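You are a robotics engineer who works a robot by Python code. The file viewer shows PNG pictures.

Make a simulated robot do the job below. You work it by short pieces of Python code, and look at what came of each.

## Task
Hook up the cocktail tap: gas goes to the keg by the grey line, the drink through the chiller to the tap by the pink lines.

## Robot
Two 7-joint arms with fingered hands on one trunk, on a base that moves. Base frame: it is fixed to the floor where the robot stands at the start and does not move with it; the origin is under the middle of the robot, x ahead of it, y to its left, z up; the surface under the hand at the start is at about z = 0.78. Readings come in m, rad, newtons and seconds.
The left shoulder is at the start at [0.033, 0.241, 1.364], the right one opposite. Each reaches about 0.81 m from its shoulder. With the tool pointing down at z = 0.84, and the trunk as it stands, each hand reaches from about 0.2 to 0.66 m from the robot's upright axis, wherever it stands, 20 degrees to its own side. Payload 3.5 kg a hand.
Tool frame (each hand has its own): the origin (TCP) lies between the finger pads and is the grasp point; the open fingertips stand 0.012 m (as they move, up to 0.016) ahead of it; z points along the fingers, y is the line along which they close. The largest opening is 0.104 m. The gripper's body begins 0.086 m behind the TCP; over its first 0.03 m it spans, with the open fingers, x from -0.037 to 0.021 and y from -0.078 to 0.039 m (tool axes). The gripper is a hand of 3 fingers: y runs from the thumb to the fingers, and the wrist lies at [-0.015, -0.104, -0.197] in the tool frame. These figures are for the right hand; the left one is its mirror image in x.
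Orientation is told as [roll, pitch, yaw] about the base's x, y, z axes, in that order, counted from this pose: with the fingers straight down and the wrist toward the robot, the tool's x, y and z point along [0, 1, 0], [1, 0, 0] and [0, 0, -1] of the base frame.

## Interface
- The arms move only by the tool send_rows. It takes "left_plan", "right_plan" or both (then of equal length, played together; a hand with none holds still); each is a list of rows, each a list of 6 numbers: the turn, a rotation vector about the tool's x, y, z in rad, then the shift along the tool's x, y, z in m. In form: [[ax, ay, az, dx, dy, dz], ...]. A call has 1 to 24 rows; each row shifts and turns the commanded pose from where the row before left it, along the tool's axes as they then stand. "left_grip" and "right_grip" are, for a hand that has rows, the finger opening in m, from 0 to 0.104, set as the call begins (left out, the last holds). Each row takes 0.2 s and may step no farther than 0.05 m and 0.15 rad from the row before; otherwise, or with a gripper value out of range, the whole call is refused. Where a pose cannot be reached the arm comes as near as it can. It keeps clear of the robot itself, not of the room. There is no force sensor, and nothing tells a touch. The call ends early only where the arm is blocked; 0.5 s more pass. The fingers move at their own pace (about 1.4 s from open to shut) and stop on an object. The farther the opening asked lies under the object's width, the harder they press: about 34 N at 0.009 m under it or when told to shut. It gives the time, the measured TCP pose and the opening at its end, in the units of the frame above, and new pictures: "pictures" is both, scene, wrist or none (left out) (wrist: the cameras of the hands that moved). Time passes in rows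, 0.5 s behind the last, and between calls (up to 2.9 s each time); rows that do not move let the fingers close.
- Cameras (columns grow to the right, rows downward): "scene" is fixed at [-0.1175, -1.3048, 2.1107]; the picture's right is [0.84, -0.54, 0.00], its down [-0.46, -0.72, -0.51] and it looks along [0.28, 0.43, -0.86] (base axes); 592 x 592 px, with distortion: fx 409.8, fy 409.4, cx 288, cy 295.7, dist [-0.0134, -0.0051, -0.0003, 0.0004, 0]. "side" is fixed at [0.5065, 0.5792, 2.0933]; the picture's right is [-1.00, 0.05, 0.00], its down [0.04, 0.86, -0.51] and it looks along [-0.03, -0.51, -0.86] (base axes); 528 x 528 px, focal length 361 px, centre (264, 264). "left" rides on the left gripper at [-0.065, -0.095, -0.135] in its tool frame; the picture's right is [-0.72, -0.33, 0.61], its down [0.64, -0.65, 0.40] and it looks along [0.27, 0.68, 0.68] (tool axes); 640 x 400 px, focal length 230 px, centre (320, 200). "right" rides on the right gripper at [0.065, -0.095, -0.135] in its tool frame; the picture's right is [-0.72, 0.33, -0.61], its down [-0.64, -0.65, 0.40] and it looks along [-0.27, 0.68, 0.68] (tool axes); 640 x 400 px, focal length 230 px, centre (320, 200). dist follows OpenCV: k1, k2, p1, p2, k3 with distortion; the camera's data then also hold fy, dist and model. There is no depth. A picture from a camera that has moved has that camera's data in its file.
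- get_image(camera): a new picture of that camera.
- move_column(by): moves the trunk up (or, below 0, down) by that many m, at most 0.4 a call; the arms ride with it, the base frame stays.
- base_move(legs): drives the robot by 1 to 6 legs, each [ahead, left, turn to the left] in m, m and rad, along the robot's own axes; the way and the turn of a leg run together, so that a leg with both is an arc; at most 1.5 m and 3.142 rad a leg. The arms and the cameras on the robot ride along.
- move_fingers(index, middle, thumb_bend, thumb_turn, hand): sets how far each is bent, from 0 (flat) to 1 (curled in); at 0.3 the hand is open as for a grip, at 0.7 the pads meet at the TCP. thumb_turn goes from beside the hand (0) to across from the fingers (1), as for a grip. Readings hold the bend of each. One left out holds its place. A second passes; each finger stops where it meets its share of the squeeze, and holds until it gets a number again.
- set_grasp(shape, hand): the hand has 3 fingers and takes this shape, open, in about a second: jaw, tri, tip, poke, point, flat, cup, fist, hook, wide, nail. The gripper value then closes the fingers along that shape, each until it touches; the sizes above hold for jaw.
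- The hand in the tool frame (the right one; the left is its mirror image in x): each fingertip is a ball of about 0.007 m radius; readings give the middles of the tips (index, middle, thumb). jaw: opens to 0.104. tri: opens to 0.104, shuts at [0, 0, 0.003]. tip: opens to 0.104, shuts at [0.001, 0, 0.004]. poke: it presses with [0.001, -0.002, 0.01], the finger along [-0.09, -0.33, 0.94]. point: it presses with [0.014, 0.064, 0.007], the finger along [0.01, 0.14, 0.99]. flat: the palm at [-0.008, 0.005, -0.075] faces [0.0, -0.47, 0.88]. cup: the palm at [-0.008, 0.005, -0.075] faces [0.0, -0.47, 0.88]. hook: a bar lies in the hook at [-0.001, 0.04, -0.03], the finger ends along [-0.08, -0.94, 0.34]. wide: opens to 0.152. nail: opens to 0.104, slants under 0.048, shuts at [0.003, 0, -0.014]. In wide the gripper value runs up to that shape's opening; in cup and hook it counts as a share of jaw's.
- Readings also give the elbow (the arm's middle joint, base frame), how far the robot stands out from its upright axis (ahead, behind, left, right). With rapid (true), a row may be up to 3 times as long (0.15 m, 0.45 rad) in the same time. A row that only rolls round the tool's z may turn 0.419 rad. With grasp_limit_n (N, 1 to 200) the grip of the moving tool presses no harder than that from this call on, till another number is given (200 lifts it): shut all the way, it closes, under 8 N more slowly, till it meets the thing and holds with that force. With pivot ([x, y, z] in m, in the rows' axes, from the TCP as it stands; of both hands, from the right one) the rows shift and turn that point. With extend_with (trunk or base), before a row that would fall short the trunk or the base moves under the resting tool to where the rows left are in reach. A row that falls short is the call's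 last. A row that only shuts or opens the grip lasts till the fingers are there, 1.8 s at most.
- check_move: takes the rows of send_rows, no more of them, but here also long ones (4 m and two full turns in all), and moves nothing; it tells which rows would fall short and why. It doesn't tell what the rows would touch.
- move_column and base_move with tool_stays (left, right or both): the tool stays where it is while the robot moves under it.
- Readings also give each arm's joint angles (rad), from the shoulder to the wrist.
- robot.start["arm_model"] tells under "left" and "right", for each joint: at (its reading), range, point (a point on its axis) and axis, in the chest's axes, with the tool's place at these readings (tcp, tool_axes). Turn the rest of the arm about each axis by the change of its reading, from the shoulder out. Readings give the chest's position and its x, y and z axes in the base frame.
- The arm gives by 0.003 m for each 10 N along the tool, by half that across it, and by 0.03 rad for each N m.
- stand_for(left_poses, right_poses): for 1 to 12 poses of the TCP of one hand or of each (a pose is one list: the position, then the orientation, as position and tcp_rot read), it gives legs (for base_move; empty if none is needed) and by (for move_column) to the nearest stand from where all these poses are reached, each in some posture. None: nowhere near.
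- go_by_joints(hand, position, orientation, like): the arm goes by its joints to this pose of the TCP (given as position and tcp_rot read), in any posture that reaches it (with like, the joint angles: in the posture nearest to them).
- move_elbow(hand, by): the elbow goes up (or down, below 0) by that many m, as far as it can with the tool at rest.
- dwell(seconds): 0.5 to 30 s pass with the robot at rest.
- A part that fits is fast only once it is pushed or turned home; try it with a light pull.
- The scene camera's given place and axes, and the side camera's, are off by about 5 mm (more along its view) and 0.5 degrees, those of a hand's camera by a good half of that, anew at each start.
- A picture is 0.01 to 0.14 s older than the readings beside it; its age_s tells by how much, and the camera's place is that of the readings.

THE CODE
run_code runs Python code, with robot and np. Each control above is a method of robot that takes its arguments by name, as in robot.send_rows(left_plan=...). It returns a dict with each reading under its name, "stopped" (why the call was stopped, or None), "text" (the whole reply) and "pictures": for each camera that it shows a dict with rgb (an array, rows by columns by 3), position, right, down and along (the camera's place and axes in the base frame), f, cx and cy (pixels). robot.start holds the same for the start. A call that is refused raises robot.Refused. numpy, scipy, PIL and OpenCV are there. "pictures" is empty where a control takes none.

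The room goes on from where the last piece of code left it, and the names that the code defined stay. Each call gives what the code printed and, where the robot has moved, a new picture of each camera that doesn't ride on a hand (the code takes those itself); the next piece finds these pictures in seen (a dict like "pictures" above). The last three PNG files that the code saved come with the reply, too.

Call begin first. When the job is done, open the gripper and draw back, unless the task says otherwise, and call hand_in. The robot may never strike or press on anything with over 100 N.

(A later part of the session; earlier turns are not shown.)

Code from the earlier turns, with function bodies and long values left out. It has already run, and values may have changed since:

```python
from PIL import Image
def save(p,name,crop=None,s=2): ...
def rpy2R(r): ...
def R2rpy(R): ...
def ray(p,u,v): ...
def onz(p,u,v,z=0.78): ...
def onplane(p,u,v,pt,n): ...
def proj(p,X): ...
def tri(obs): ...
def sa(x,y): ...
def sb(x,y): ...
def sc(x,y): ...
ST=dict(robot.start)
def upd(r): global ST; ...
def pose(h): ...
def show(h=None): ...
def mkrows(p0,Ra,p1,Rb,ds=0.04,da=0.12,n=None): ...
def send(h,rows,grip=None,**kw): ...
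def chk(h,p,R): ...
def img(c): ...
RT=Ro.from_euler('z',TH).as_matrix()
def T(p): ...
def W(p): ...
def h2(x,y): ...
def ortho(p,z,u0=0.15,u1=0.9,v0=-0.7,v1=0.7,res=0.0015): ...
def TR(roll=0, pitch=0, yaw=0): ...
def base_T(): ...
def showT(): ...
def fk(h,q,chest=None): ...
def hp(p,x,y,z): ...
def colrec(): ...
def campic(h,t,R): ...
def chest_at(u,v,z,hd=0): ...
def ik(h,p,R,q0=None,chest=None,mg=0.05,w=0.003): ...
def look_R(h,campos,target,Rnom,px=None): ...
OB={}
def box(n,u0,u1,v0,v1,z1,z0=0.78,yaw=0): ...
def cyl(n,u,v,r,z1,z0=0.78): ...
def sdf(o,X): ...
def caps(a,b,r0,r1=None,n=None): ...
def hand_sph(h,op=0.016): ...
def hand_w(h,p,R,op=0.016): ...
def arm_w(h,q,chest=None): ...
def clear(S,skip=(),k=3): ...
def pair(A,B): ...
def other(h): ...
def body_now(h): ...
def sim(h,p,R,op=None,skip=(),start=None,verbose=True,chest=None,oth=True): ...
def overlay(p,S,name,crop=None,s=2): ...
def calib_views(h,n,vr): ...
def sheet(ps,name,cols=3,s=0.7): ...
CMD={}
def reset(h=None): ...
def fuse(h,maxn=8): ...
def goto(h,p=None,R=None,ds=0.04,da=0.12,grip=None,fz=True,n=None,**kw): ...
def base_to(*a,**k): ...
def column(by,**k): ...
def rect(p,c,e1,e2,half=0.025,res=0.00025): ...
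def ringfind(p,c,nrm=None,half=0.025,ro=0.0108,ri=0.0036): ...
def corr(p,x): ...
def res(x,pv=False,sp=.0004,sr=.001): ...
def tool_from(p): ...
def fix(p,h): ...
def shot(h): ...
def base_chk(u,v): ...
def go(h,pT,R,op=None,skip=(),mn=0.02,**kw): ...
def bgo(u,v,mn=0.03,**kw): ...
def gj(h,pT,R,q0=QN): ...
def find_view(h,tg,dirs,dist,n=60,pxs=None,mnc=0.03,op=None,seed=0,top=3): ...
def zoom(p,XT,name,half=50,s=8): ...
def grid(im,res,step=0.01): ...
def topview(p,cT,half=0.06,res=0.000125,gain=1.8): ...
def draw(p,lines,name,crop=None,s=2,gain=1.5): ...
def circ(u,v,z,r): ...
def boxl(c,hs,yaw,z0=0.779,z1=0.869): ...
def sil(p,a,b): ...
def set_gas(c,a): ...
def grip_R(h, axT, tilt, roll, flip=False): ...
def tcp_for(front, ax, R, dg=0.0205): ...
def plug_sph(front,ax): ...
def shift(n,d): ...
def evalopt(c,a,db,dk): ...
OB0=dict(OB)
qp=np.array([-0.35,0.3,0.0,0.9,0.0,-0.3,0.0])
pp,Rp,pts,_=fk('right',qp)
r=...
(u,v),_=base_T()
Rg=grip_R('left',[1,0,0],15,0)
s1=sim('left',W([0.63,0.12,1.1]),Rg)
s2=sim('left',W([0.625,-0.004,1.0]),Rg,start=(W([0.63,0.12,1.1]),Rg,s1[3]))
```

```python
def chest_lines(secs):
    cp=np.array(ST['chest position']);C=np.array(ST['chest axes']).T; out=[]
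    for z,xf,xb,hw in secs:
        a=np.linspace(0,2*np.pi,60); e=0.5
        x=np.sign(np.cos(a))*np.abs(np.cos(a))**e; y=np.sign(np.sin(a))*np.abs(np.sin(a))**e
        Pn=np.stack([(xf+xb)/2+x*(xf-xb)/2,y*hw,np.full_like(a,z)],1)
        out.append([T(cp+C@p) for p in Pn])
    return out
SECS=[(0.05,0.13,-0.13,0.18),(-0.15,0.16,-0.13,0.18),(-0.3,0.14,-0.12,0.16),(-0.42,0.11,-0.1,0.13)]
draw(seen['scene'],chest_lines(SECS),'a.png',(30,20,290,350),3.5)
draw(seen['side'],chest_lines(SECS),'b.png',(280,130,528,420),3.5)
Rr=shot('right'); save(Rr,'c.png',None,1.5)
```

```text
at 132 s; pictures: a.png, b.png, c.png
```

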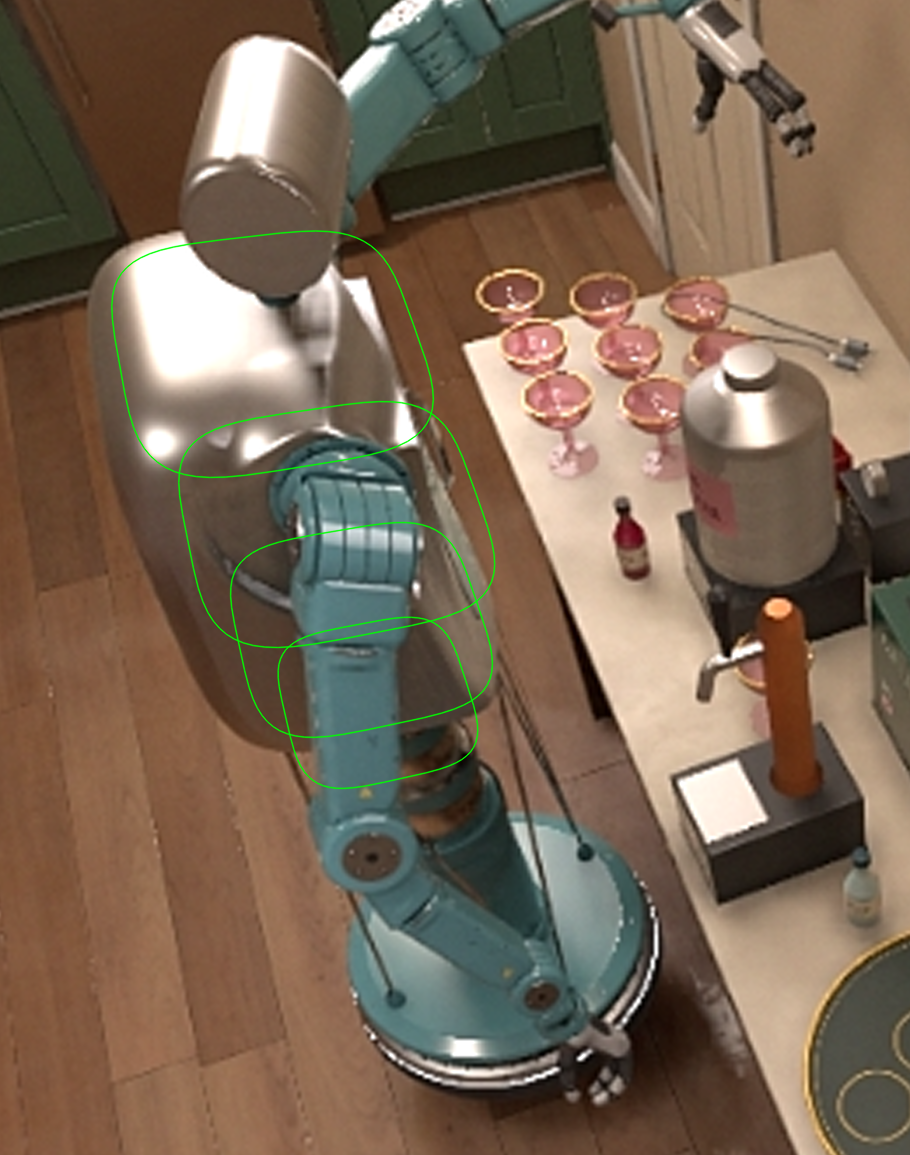

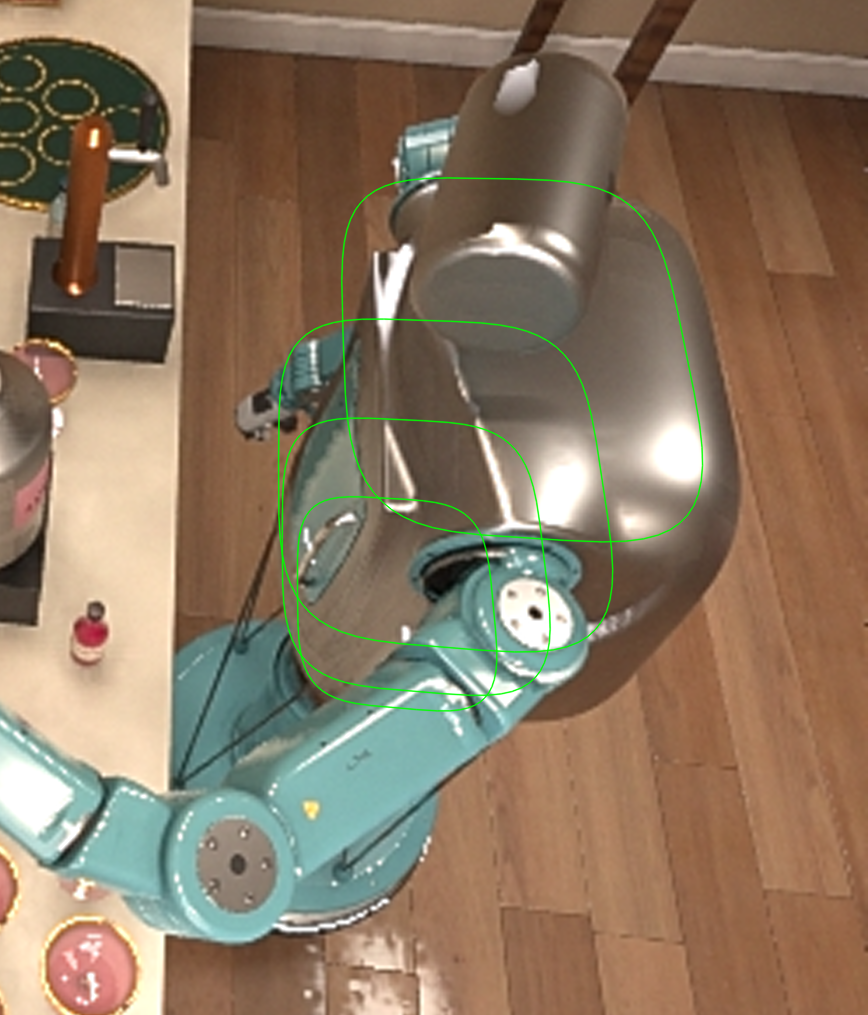

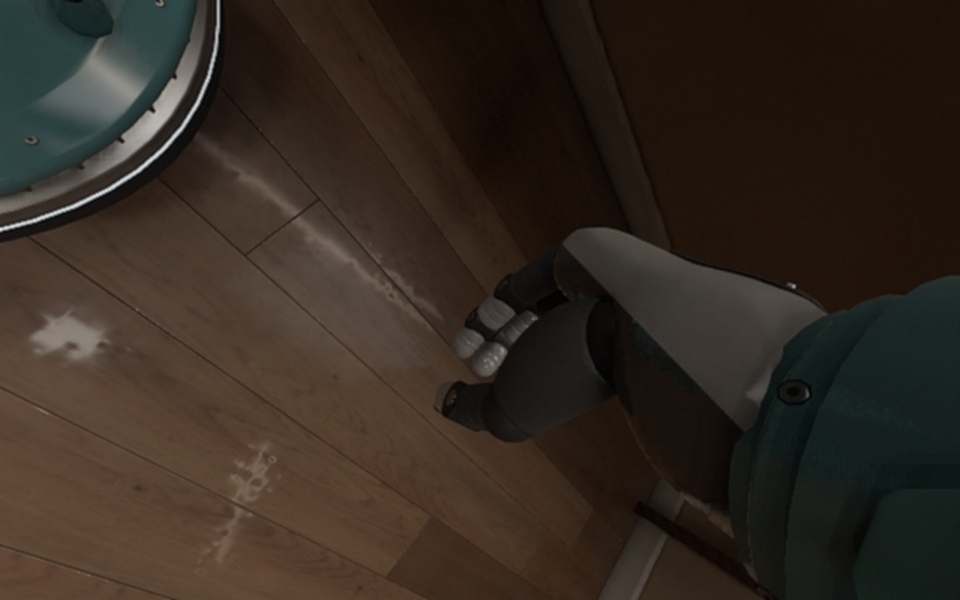

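```python
base_to(-0.025,0.1,-27,tool_stays='left'); showT()
go('left',[0.6,0.14,1.1],Rg)
go('left',[0.605,0.02,1.02],Rg,mn=0.015)
showT(); G3=shot('left'); save(G3,'a.png')
s3=sim('left',W([0.625,-0.004,0.85]),Rg)
```

```text
base (array([-0.0221,  0.1019]), -0.469) None
left T [0.5627 0.2286 1.1981] rpy [  0.1 -10.2 -60.5] open 0.1399 q [1.827, 1.442, -1.215, 1.805, 1.862, -1.237, -0.176] elb [0.3294 0.5261 1.2415]
right T [-0.159  -0.3141  0.4768] rpy [-17.4  26.8 -27.8] open 0.0162 q [-0.335, 0.293, 0.016, 0.897, 0.007, -0.276, -0.014] elb [-0.2096 -0.1689  0.9493]
base (array([-0.0221,  0.1019]), -0.469) chest [0.0113 0.0836 1.2255] t 138.4
sim left ikerr 0.0000 [(0.0675, 'h:gas'), (0.0696, 'h:keg'), (0.0913, 'h:kegn'), (0.1902, 'a:wall')] other 0.351 q [ 1.67  1.14 -1.33  1.66  1.76 -1.14 -0.69]
left T [0.598  0.1399 1.101 ] err mm [-2.  -0.1  1. ] fk [-2.7 -1.   0.4] rot [-1. -2. -1.] open 0.1399
sim left ikerr 0.0000 [(0.018, 'h:keg'), (0.0442, 'h:gas'), (0.0489, 'h:kegn'), (0.0765, 'a:gas')] other 0.351 q [ 1.55  0.81 -1.4   1.51  1.54 -0.95 -0.53]
left T [0.6028 0.0201 1.0218] err mm [-2.2  0.1  1.8] fk [-2.3  0.7  1.8] rot [-0.  1.  1.] open 0.1399
left T [0.6028 0.0201 1.0218] rpy [ 15.   0. -90.] open 0.1399 q [1.562, 0.819, -1.41, 1.525, 1.546, -0.951, -0.511] elb [0.4296 0.3632 1.1999]
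right T [-0.1589 -0.314   0.477 ] rpy [-17.4  26.8 -27.9] open 0.0162 q [-0.337, 0.293, 0.017, 0.904, 0.009, -0.279, -0.014] elb [-0.2057 -0.1727  0.9481]
base (array([-0.0221,  0.1019]), -0.469) chest [0.0123 0.0855 1.225 ] t 141.2
sim left ikerr 0.0000 [(0.0013, 'h:gauge'), (0.0036, 'h:gasb'), (0.0176, 'h:keg'), (0.0277, 'h:gas')] other 0.351 q [ 1.27  0.6  -1.45  1.13  1.55 -0.66 -0.79]
at 141 s; pictures: scene, side, a.png
```

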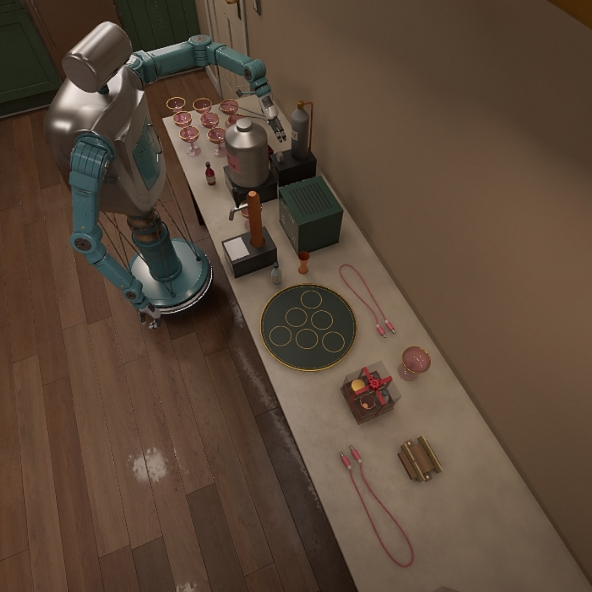

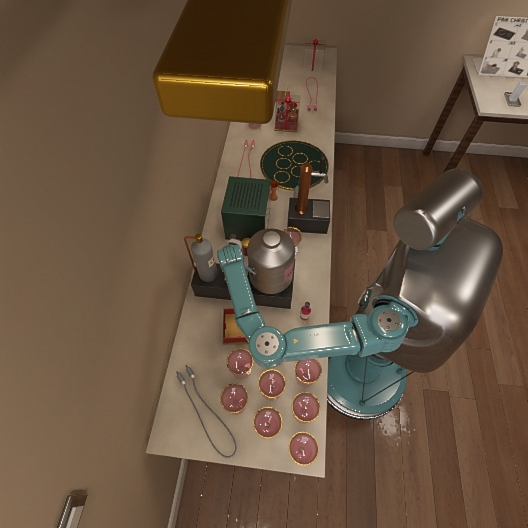

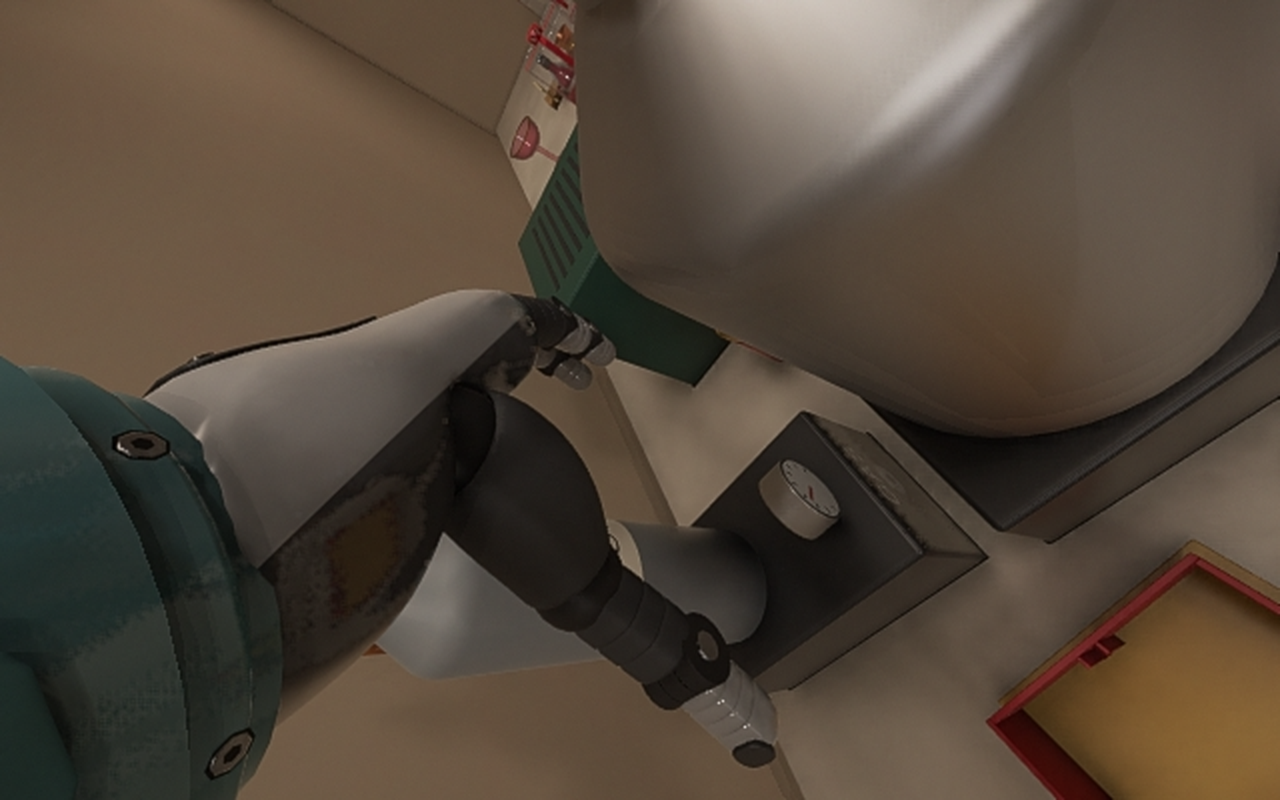

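```python
go('left',[0.625,-0.004,0.99],Rg,mn=0.01,ds=0.02)
go('left',[0.627,-0.004,0.90],Rg,mn=0.01,ds=0.02)
goto('left',W([0.627,-0.004,0.853]),Rg,ds=0.008)
G4=shot('left'); draw(G4,boxl([0.673,-0.004],[0.09,0.055],0),'a.png'); showT()
```

```text
sim left ikerr 0.0000 [(0.0238, 'h:keg'), (0.0277, 'h:gas'), (0.0419, 'a:gas'), (0.0564, 'h:kegn')] other 0.351 q [ 1.51  0.7  -1.42  1.34  1.55 -0.9  -0.6 ]
left T [ 0.624  -0.0048  0.9902] err mm [-1.  -0.8  0.2] fk [-0.8  0.4 -0.7] rot [-1.  1. -2.] open 0.1399
sim left ikerr 0.0000 [(0.0257, 'h:gas'), (0.0266, 'h:gasb'), (0.0278, 'h:keg'), (0.0384, 'a:keg')] other 0.351 q [ 1.37  0.65 -1.47  1.23  1.55 -0.73 -0.7 ]
left T [ 0.6278 -0.0024  0.8994] err mm [ 0.8  1.6 -0.6] fk [ 0.2  2.  -3.1] rot [-1.  1. -2.] open 0.1399
left T [ 0.6278 -0.0027  0.8537] err mm [0.8 1.3 0.7] fk [1.4 0.9 3. ] rot [-1.  1. -2.] open 0.1399
left T [ 0.6278 -0.0027  0.8537] rpy [ 15.   -0.1 -90.1] open 0.1399 q [1.292, 0.609, -1.471, 1.129, 1.583, -0.66, -0.805] elb [0.4229 0.3113 1.1235]
right T [-0.1591 -0.314   0.4769] rpy [-17.5  26.8 -27.8] open 0.0162 q [-0.337, 0.293, 0.017, 0.902, 0.007, -0.278, -0.014] elb [-0.2082 -0.1748  0.9481]
base (array([-0.0221,  0.1019]), -0.469) chest [0.0122 0.0837 1.2258] t 145.3
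at 145 s; pictures: scene, side, a.png
```

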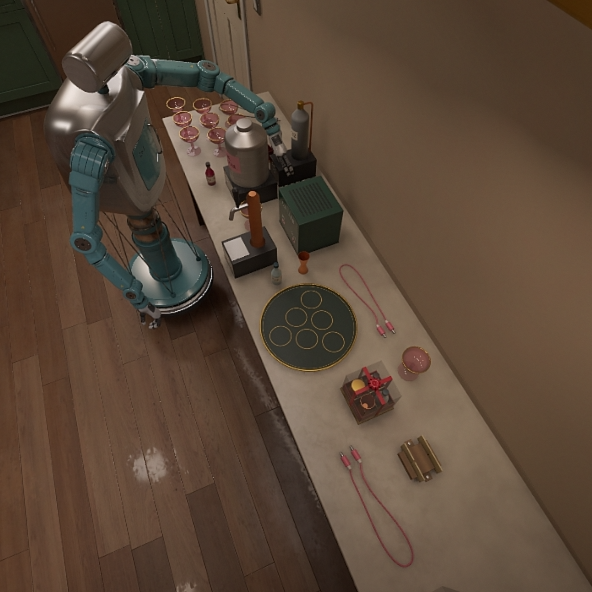

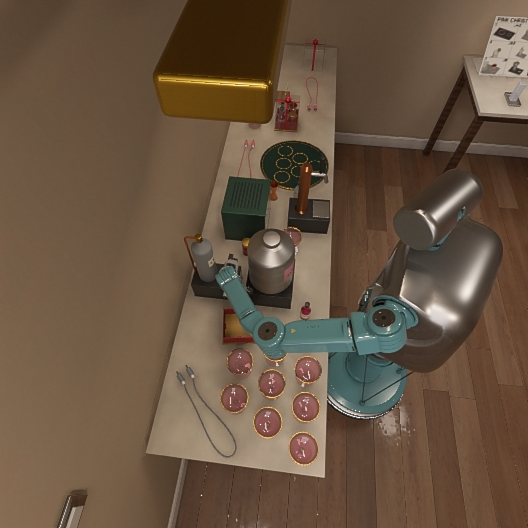

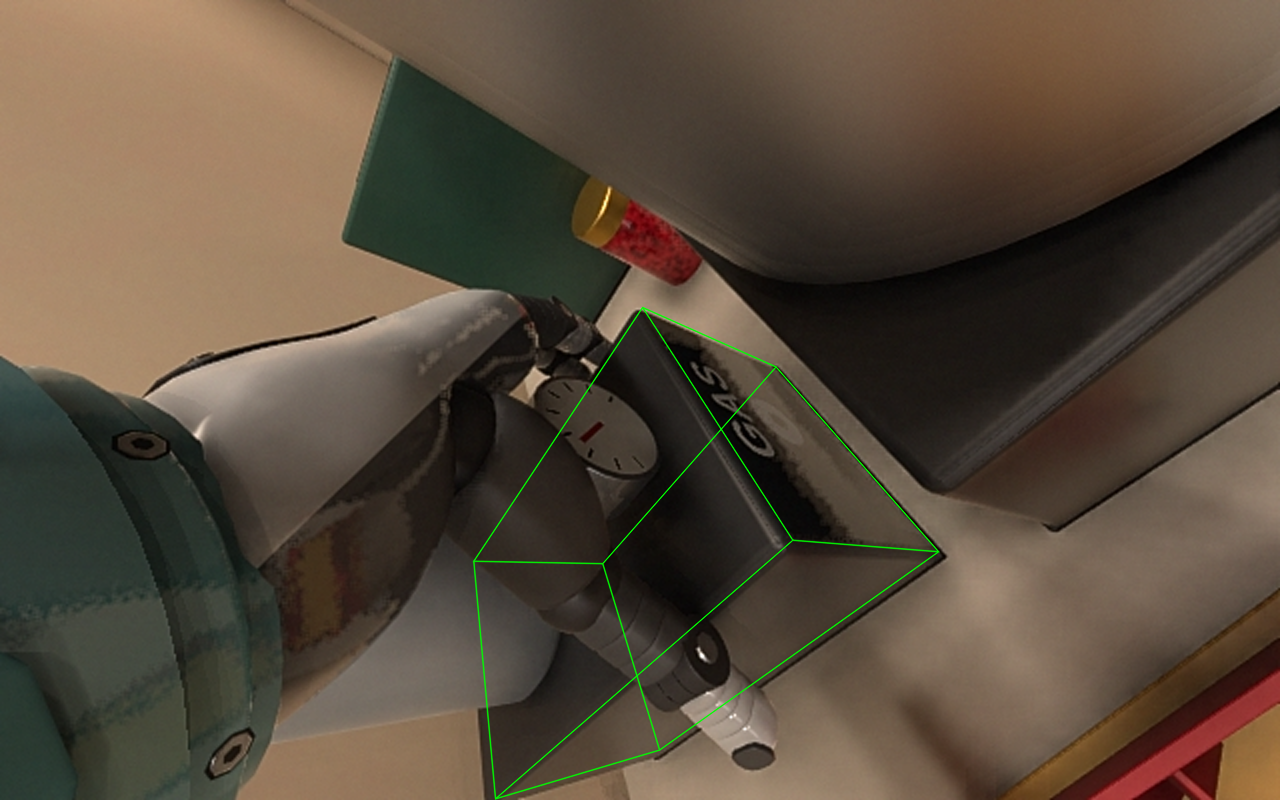

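```python
r=send('left',[[0]*6]*5,0.09,grasp_limit_n=30); print(r['left_opening'],r['left_fingertips'],r['left_bend']); showT()
G5=shot('left')
goto('left',CMD['left'][0]+W([0.005,0,0]),ds=0.001,fz=False); print(ST['left_fingertips'])
G6=shot('left')
a=draw(G5,boxl([0.673,-0.004],[0.09,0.055],0),None,(220,100,560,400),2.5); b=draw(G6,boxl([0.673,-0.004],[0.09,0.055],0),None,(220,100,560,400),2.5)
Image.fromarray(np.hstack([a,b])).save('a.png')
```

```text
0.1084 [[-0.006, 0.0632, 0.0015], [0.0117, 0.0557, 0.0042], [0.0014, -0.0659, -0.0009]] [0.27, 0.32, 0.19, 0.97]
left T [ 0.6283 -0.0039  0.8583] rpy [ 15.   -0.1 -90.4] open 0.1084 q [1.297, 0.606, -1.47, 1.127, 1.588, -0.667, -0.81] elb [0.4246 0.3153 1.1269]
right T [-0.1591 -0.3142  0.4767] rpy [-17.4  26.6 -27.8] open 0.0162 q [-0.335, 0.293, 0.017, 0.901, 0.007, -0.278, -0.014] elb [-0.2082 -0.1748  0.9481]
base (array([-0.0221,  0.1019]), -0.469) chest [0.0119 0.0834 1.2258] t 147.4
left T [ 0.6284 -0.0037  0.8575] err mm [-3.8  0.1  4.4] fk [-2.4 -0.3  5.1] rot [  6.   2. -12.] open 0.1064
[[-0.0075, 0.0641, 0.0009], [0.0103, 0.0558, 0.0053], [-0.0008, -0.0659, -0.001]]
at 149 s; pictures: scene, side, a.png
```

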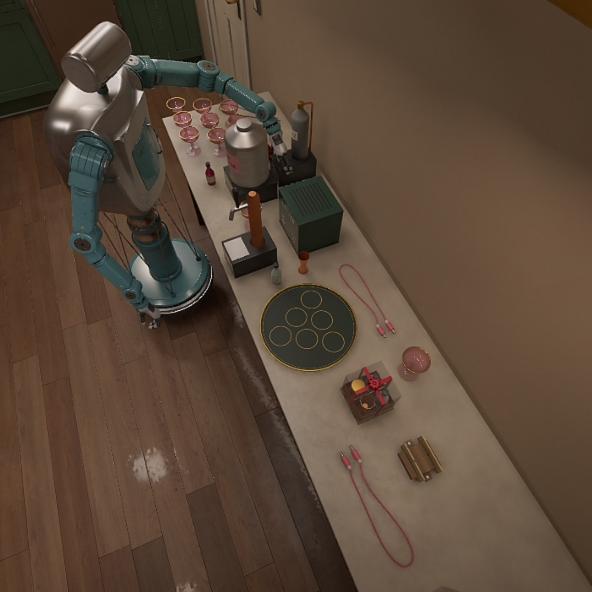

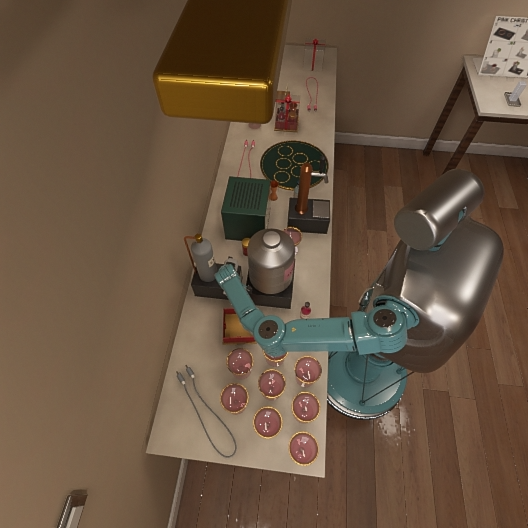

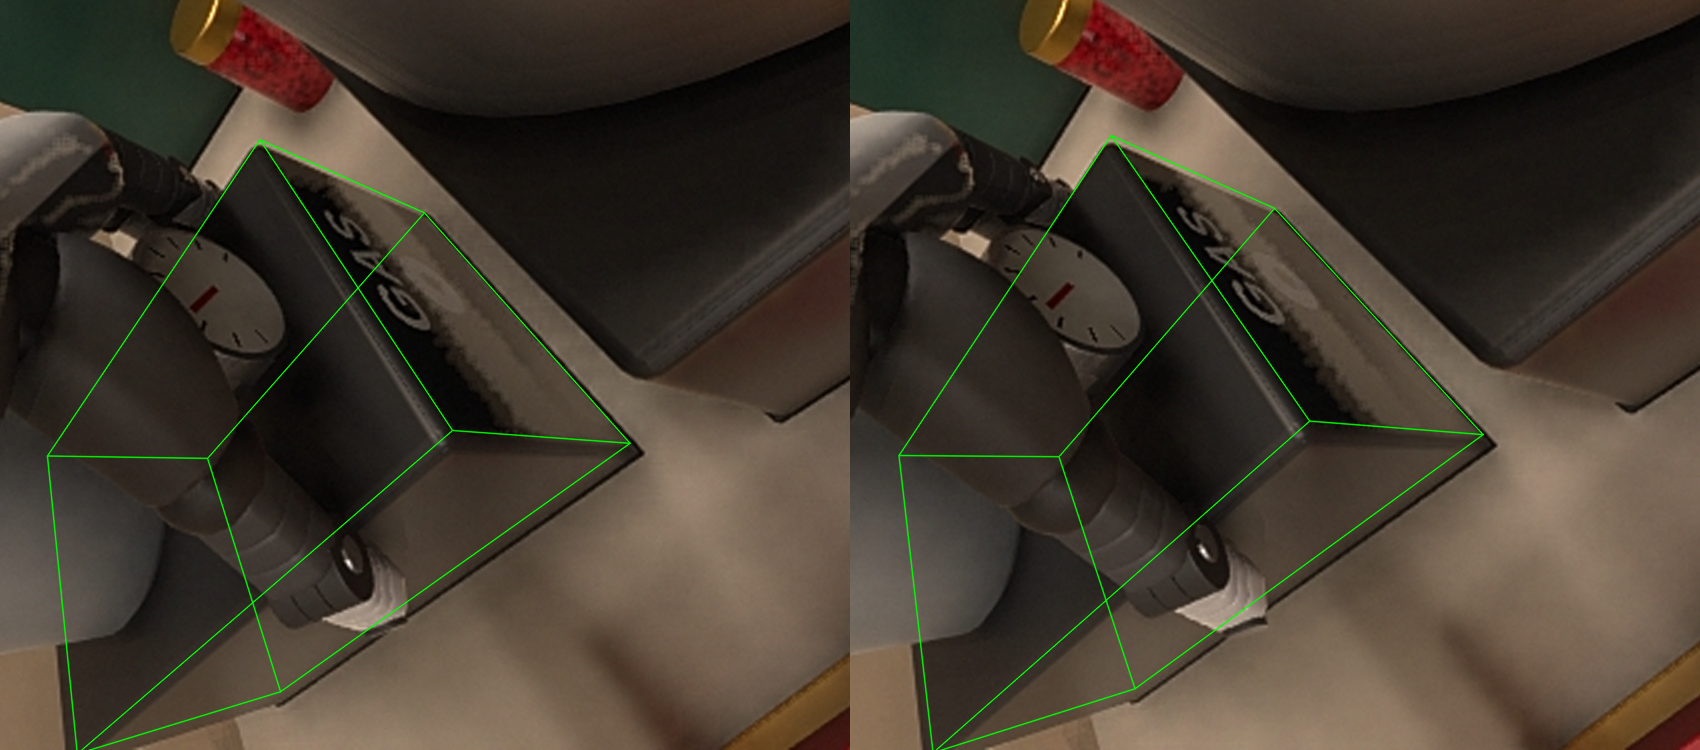

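```python
goto('left',CMD['left'][0]+W([-0.004,0,0.006]),ds=0.002,fz=False)
G7=shot('left')
goto('left',CMD['left'][0]+W([0,0.005,0]),ds=0.001,fz=False); print(ST['left_fingertips'])
G8=shot('left')
ims=[topview(p,[0.57,0.055,0.779],0.04,0.0002)[0] for p in(G4,G5,G6,G7,G8)]
sheet([{'rgb':i} for i in ims],'a.png',3,1)
```

```text
left T [ 0.6274 -0.0039  0.8587] err mm [-0.8 -0.1 -0.4] fk [-0.2 -0.3 -1.8] rot [ 4.  5. -7.] open 0.1064
left T [ 0.6268 -0.003   0.859 ] err mm [-1.3 -4.3 -0.1] fk [-1.1 -2.4 -0.6] rot [ 8.  3. -6.] open 0.1069
[[-0.0068, 0.0612, 0.0002], [0.0111, 0.0565, 0.0054], [0.0002, -0.0659, -0.0012]]
at 151 s; pictures: scene, side, a.png
```

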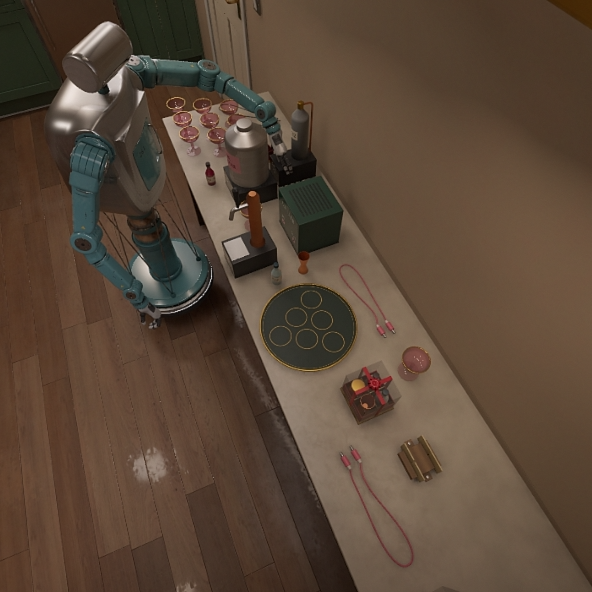

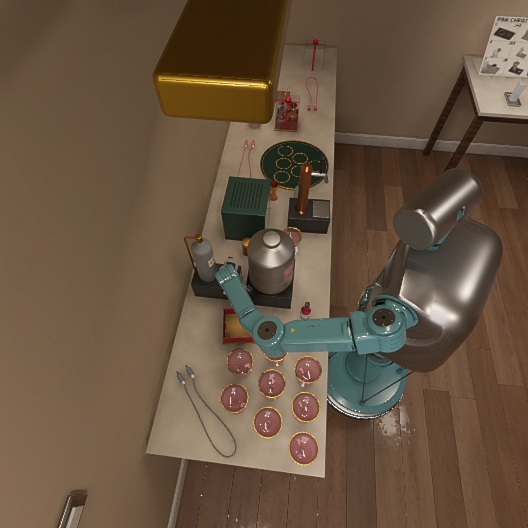

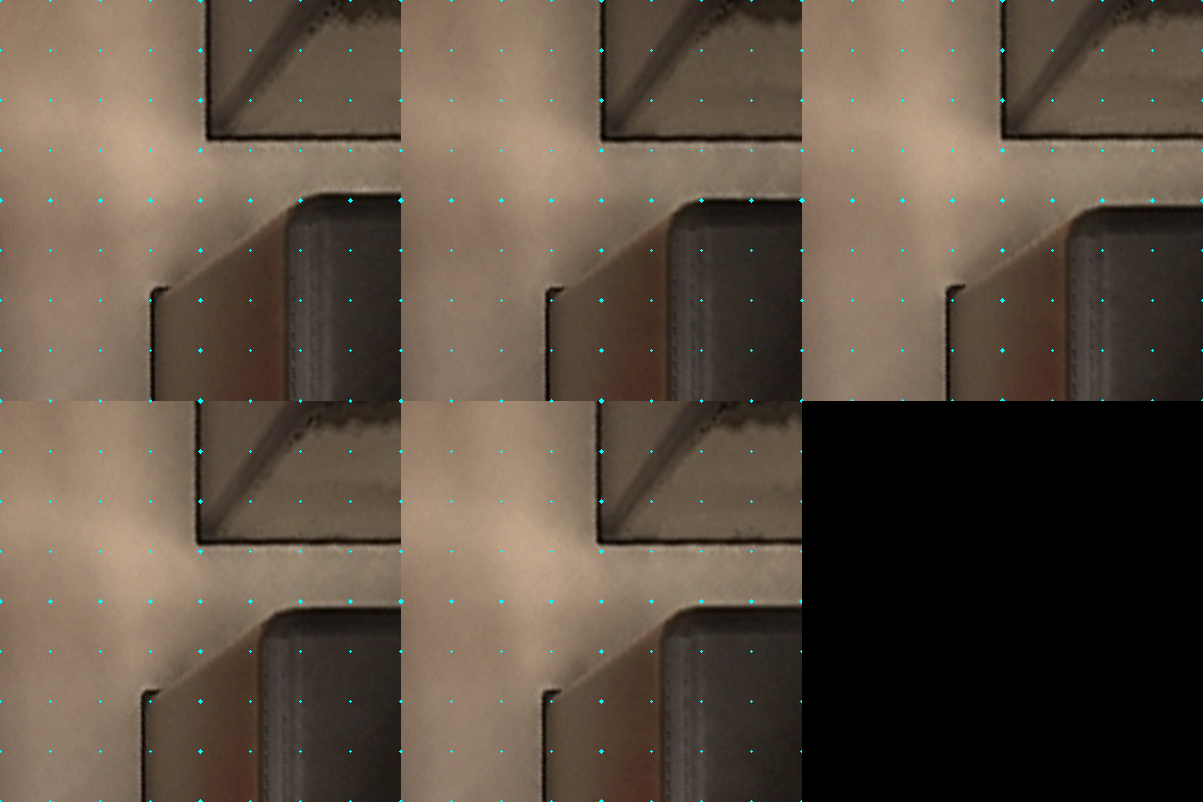

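```python
goto('left',CMD['left'][0]+W([0,-0.005,0]),ds=0.002,fz=False)
ims=[]
for k in range(3):
    goto('left',CMD['left'][0]+W([0,0,0.004]),ds=0.002,fz=False); print(ST['left_fingertips'])
    p=shot('left'); ims.append(topview(p,[0.57,0.055,0.779],0.04,0.0002)[0])
sheet([{'rgb':i} for i in ims],'a.png',3,1); save(p,'b.png')
```

```text
left T [ 0.627  -0.0032  0.859 ] err mm [-1.2  0.6 -0.1] fk [0.9 1.  1.1] rot [ 8.  3. -6.] open 0.1069
left T [ 0.6273 -0.0033  0.8594] err mm [-0.9  0.5 -3.7] fk [ 0.7  0.4 -4.3] rot [ 8.  3. -8.] open 0.1068
[[-0.0068, 0.0612, 0.0002], [0.0103, 0.0562, 0.0044], [-0.0009, -0.0669, -0.0011]]
left T [ 0.6292 -0.0042  0.8613] err mm [ 1.  -0.4 -5.8] fk [-0.8  0.8 -6.2] rot [  6.   7. -10.] open 0.1065
[[-0.0068, 0.0612, 0.0002], [0.0089, 0.0567, 0.0048], [-0.0015, -0.0658, -0.0019]]
left T [ 0.6298 -0.0024  0.8625] err mm [ 1.6  1.3 -8.6] fk [ 1.2  0.4 -7. ] rot [ 3.  3. -6.] open 0.0987
[[-0.0063, 0.0641, 0.0001], [0.0087, 0.0593, 0.0047], [-0.0036, -0.0634, 0.0]]
at 154 s; pictures: scene, side, a.png, b.png
```

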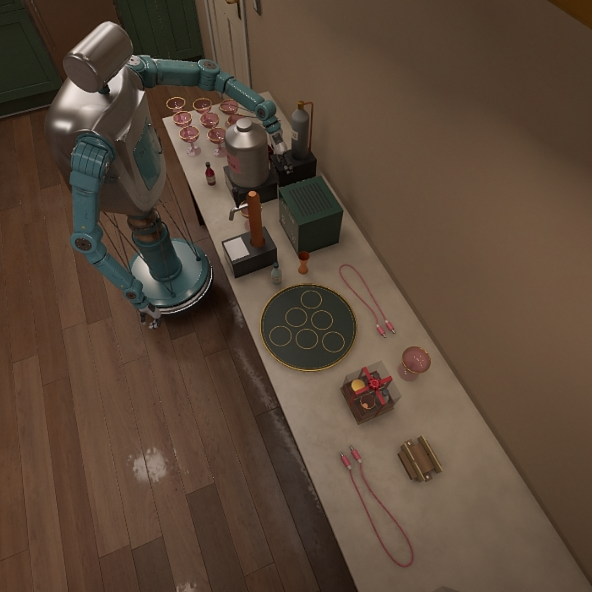

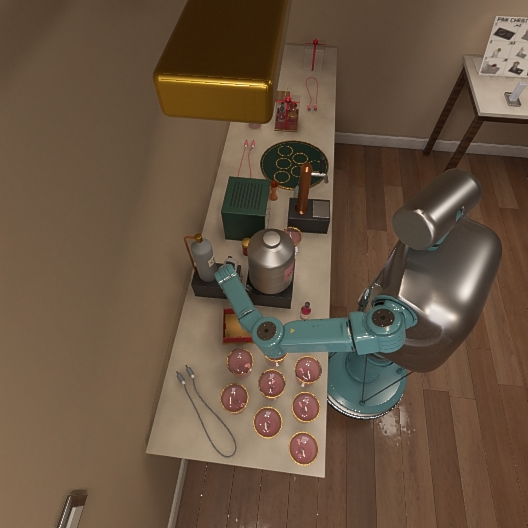

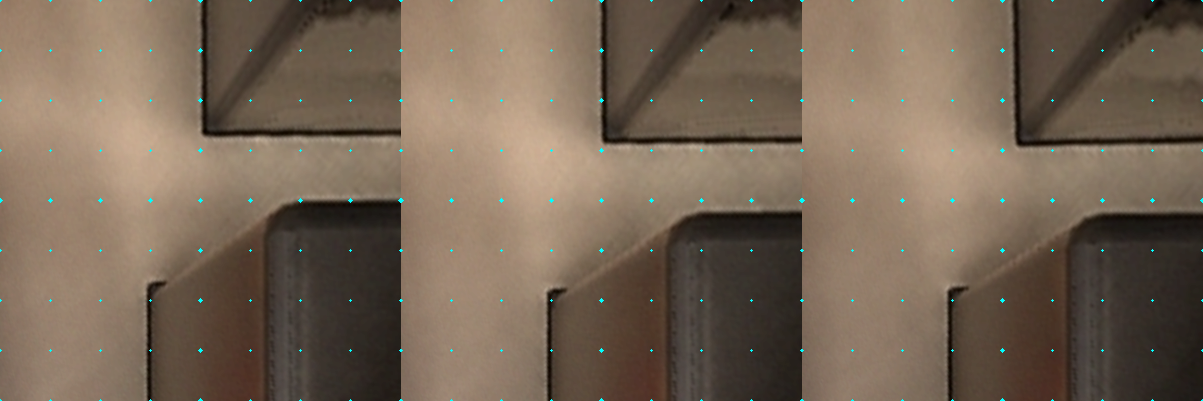

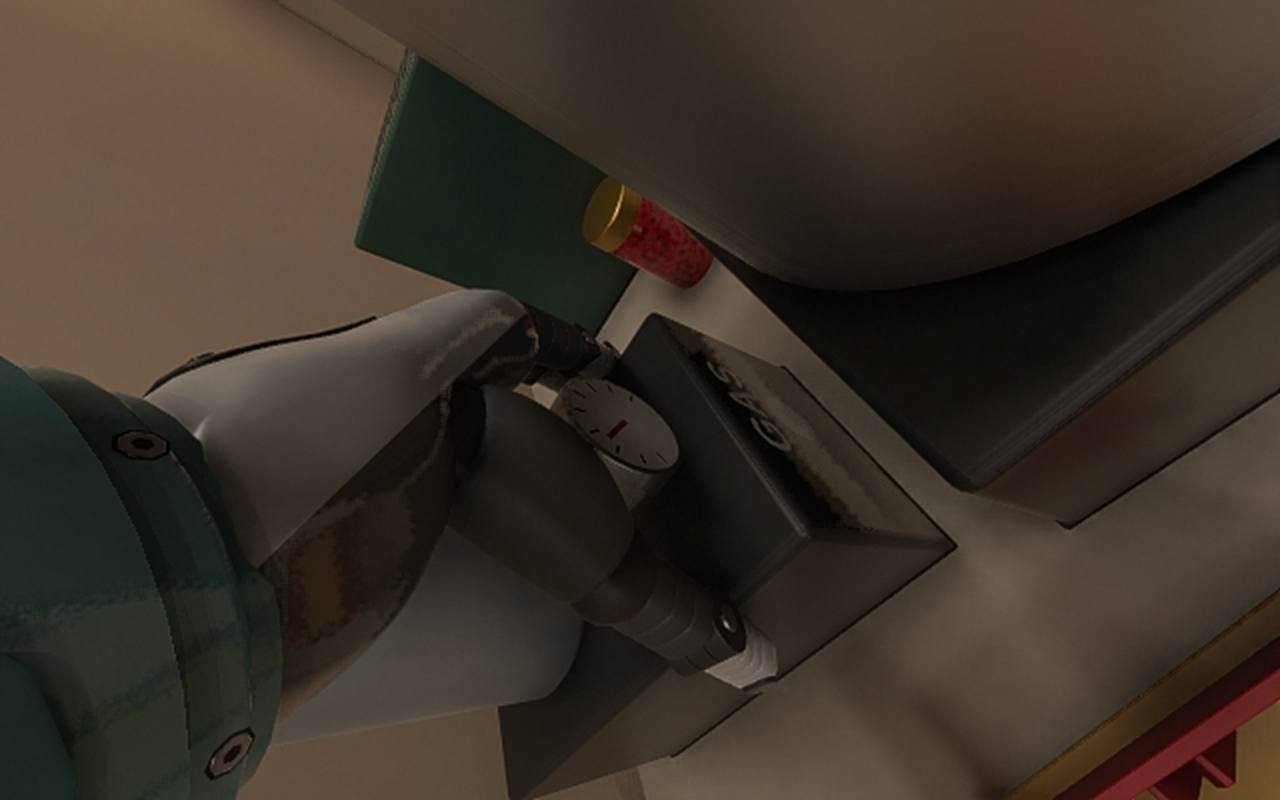

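```python
goto('left',CMD['left'][0]+W([0,0,-0.011]),ds=0.003,fz=False)
r=send('left',[[0]*6]*4,0.138); print(r['left_opening']); fuse('left')
goto('left',W([0.625,-0.004,0.95]),Rg,ds=0.02)
go('left',[0.625,0.12,1.04],Rg,mn=0.012)
upd(robot.set_grasp(shape='jaw',hand='left'))
Rb=TR(0,0,9)
go('left',[0.63,0.22,1.02],TR(0,0,-40),op=0.03)
go('left',[0.614,0.203,0.92],Rb,op=0.03); showT()
G9=shot('left'); save(G9,'a.png')
im,f=topview(G9,[0.57,0.17,0.834],0.1,0.0002); Image.fromarray(im).save('b.png')
```

```text
left T [ 0.6295 -0.0029  0.8625] err mm [1.4 0.9 2.4] fk [ 1.2 -0.4  2. ] rot [-1. -1. -6.] open 0.0989
0.1396
left T [ 0.6277 -0.0045  0.9514] err mm [ 2.7 -0.5  1.4] fk [ 2.1 -1.1  1.7] rot [-2.  4. -0.] open 0.1396
sim left ikerr 0.0000 [(0.0195, 'h:gas'), (0.0382, 'h:keg'), (0.0499, 'h:gauge'), (0.0556, 'a:gas')] other 0.351 q [ 1.55  1.05 -1.35  1.54  1.72 -1.02 -0.76]
left T [0.6236 0.1188 1.0379] err mm [-1.4 -1.2 -2.1] fk [-2.2 -0.7 -1.8] rot [-1.  2. -2.] open 0.1396
sim left ikerr 0.0000 [(0.0695, 'h:gas'), (0.0955, 'h:keg'), (0.1263, 'h:kegn'), (0.1272, 'h:wall')] other 0.351 q [ 1.56  1.3  -1.43  1.72  1.41 -0.96  0.22]
left T [0.6314 0.2191 1.0187] err mm [ 1.4 -0.9 -1.3] fk [-1.2 -1.2 -1.9] rot [-4.  1.  9.] open 0.0312
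sim left ikerr 0.0000 [(0.0511, 'h:keg'), (0.0741, 'h:rbox'), (0.0841, 'h:kegn'), (0.0948, 'h:g0')] other 0.351 q [ 1.34  1.1  -1.48  1.85  0.7  -1.33  1.52]
left T [0.6164 0.2033 0.9183] err mm [ 2.4  0.3 -1.7] fk [ 0.8  1.3 -1.4] rot [-2. -1.  5.] open 0.0312
left T [0.6164 0.2033 0.9183] rpy [-0.1 -0.1  9.3] open 0.0312 q [1.328, 1.1, -1.485, 1.843, 0.695, -1.314, 1.532] elb [0.388  0.4503 1.1703]
right T [-0.1591 -0.3126  0.4762] rpy [-17.4  26.8 -27.8] open 0.0162 q [-0.328, 0.291, 0.016, 0.883, 0.007, -0.269, -0.014] elb [-0.2035 -0.175   0.953 ]
base (array([-0.0221,  0.1019]), -0.469) chest [0.0117 0.0846 1.2273] t 166.1
at 166 s; pictures: scene, side, a.png, b.png
```

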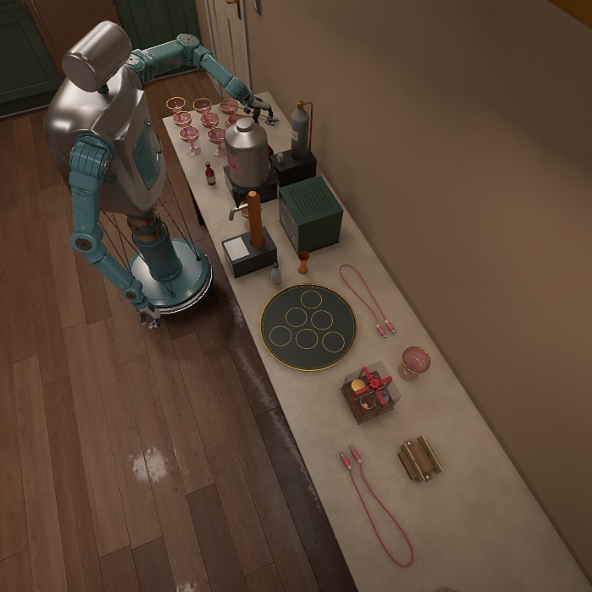

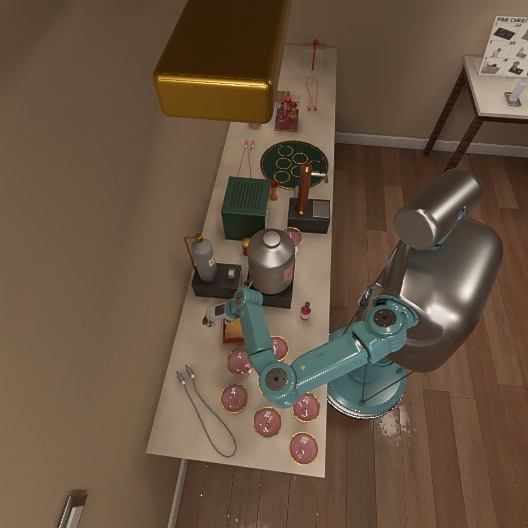

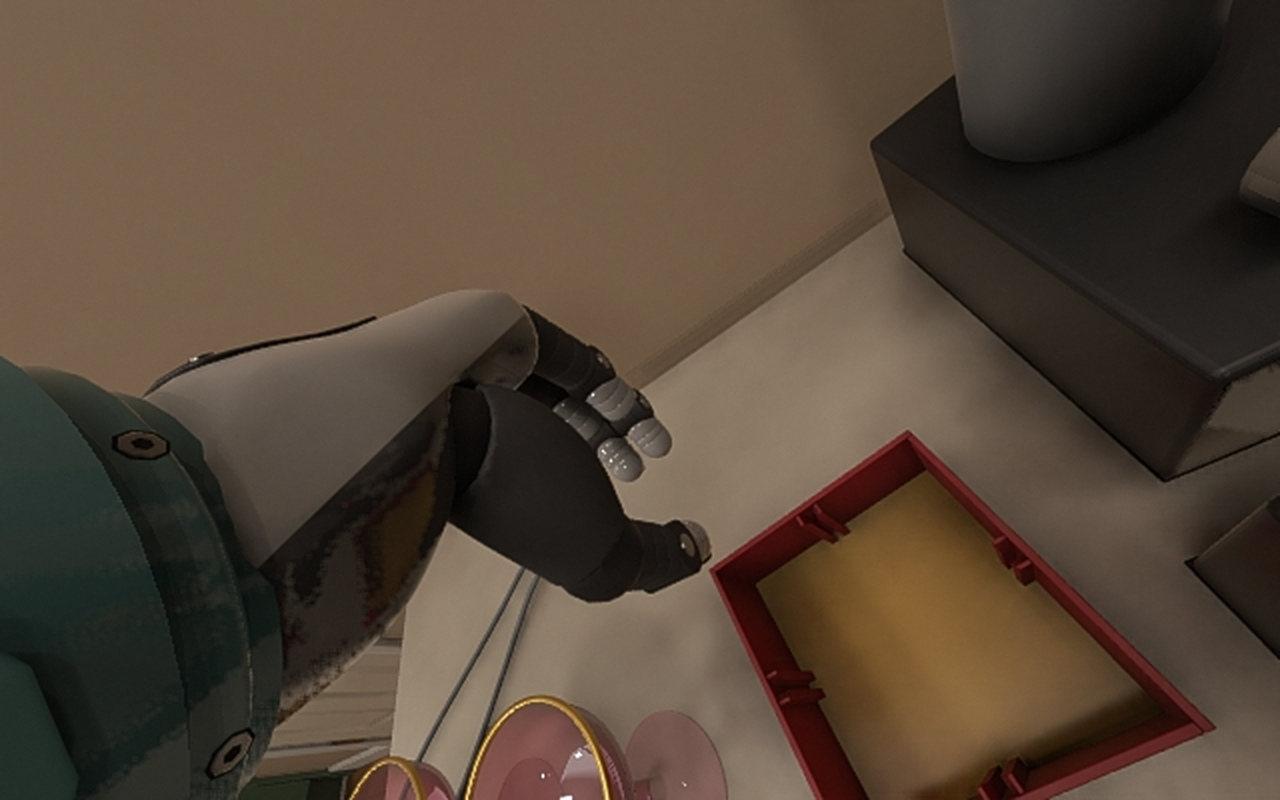

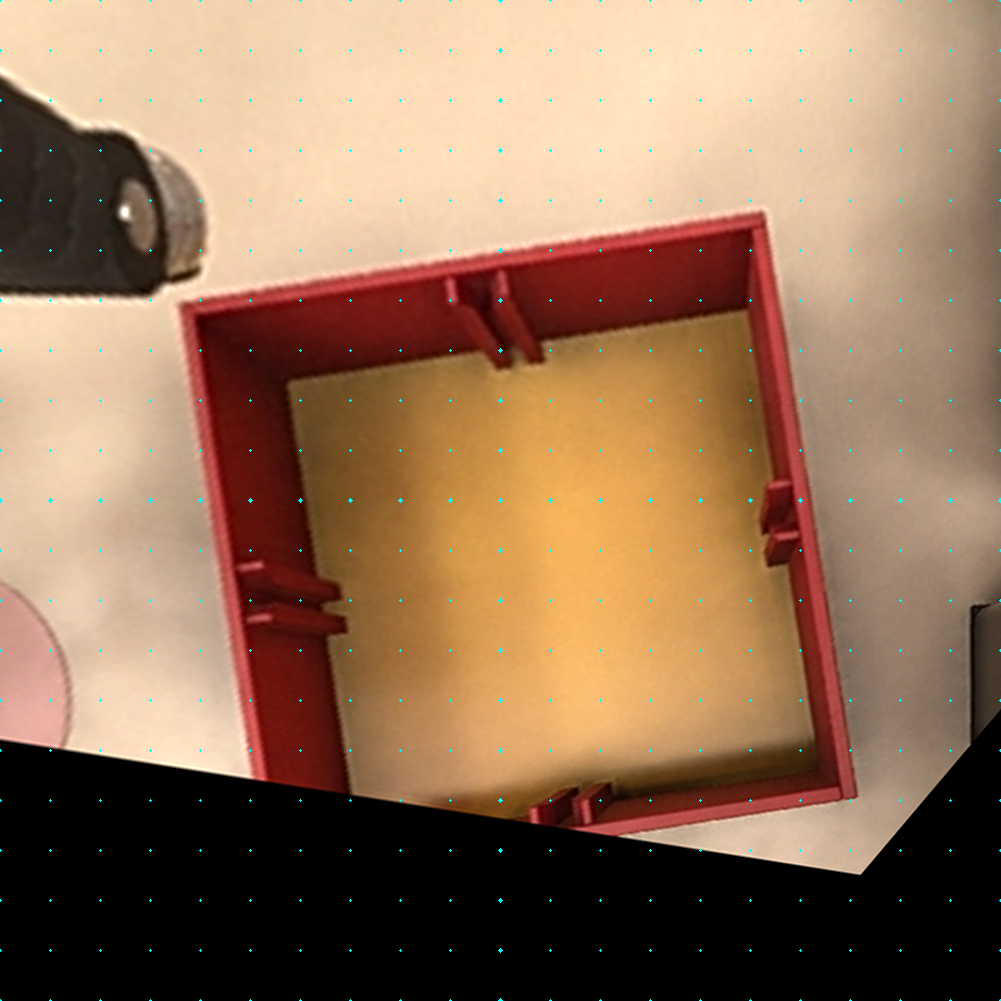

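```python
BOX0=[f(765,212),f(180,303),f(857,797)]; print(BOX0)
goto('left',W([0.6134,0.204,0.86]),Rb,ds=0.02)
goto('left',W([0.6134,0.204,0.823]),Rb,ds=0.01)
r=send('left',[[0]*6]*4,0.0,grasp_limit_n=12); print(r['left_opening'],r['left_fingertips'])
goto('left',CMD['left'][0]+W([0,0.045,0.001]),ds=0.005)
r=send('left',[[0]*6]*3,0.03); 
goto('left',CMD['left'][0]+W([0,0,0.1]),ds=0.02)
G9=shot('left'); save(G9,'a.png')
im,f=topview(G9,[0.57,0.2,0.834],0.1,0.0002); Image.fromarray(im).save('b.png')
```

```text
[array([0.6276, 0.117 , 0.834 ]), array([0.6094, 0.234 , 0.834 ]), array([0.5106, 0.0986, 0.834 ])]
left T [0.6117 0.2048 0.859 ] err mm [-1.7  0.8 -1. ] fk [-0.8 -0.2 -0.2] rot [-1. -2.  4.] open 0.0312
left T [0.6127 0.2039 0.8211] err mm [-0.7 -0.1 -1.9] fk [-0.6 -1.  -1.2] rot [-1. -2.  4.] open 0.0312
0.0 [[-0.0046, 0.0029, 0.0038], [0.0111, 0.0033, 0.0032], [0.0002, -0.0104, 0.0027]]
left T [0.6134 0.2498 0.8242] err mm [0.1 0.8 0.4] fk [-0.8 -0.5  1.2] rot [-1. -2.  3.] open 0.0
left T [0.6138 0.2487 0.9224] err mm [ 0.5 -0.3 -1.4] fk [-0.3 -2.6 -1. ] rot [-2. -2.  3.] open 0.0312
at 177 s; pictures: scene, side, a.png, b.png
```

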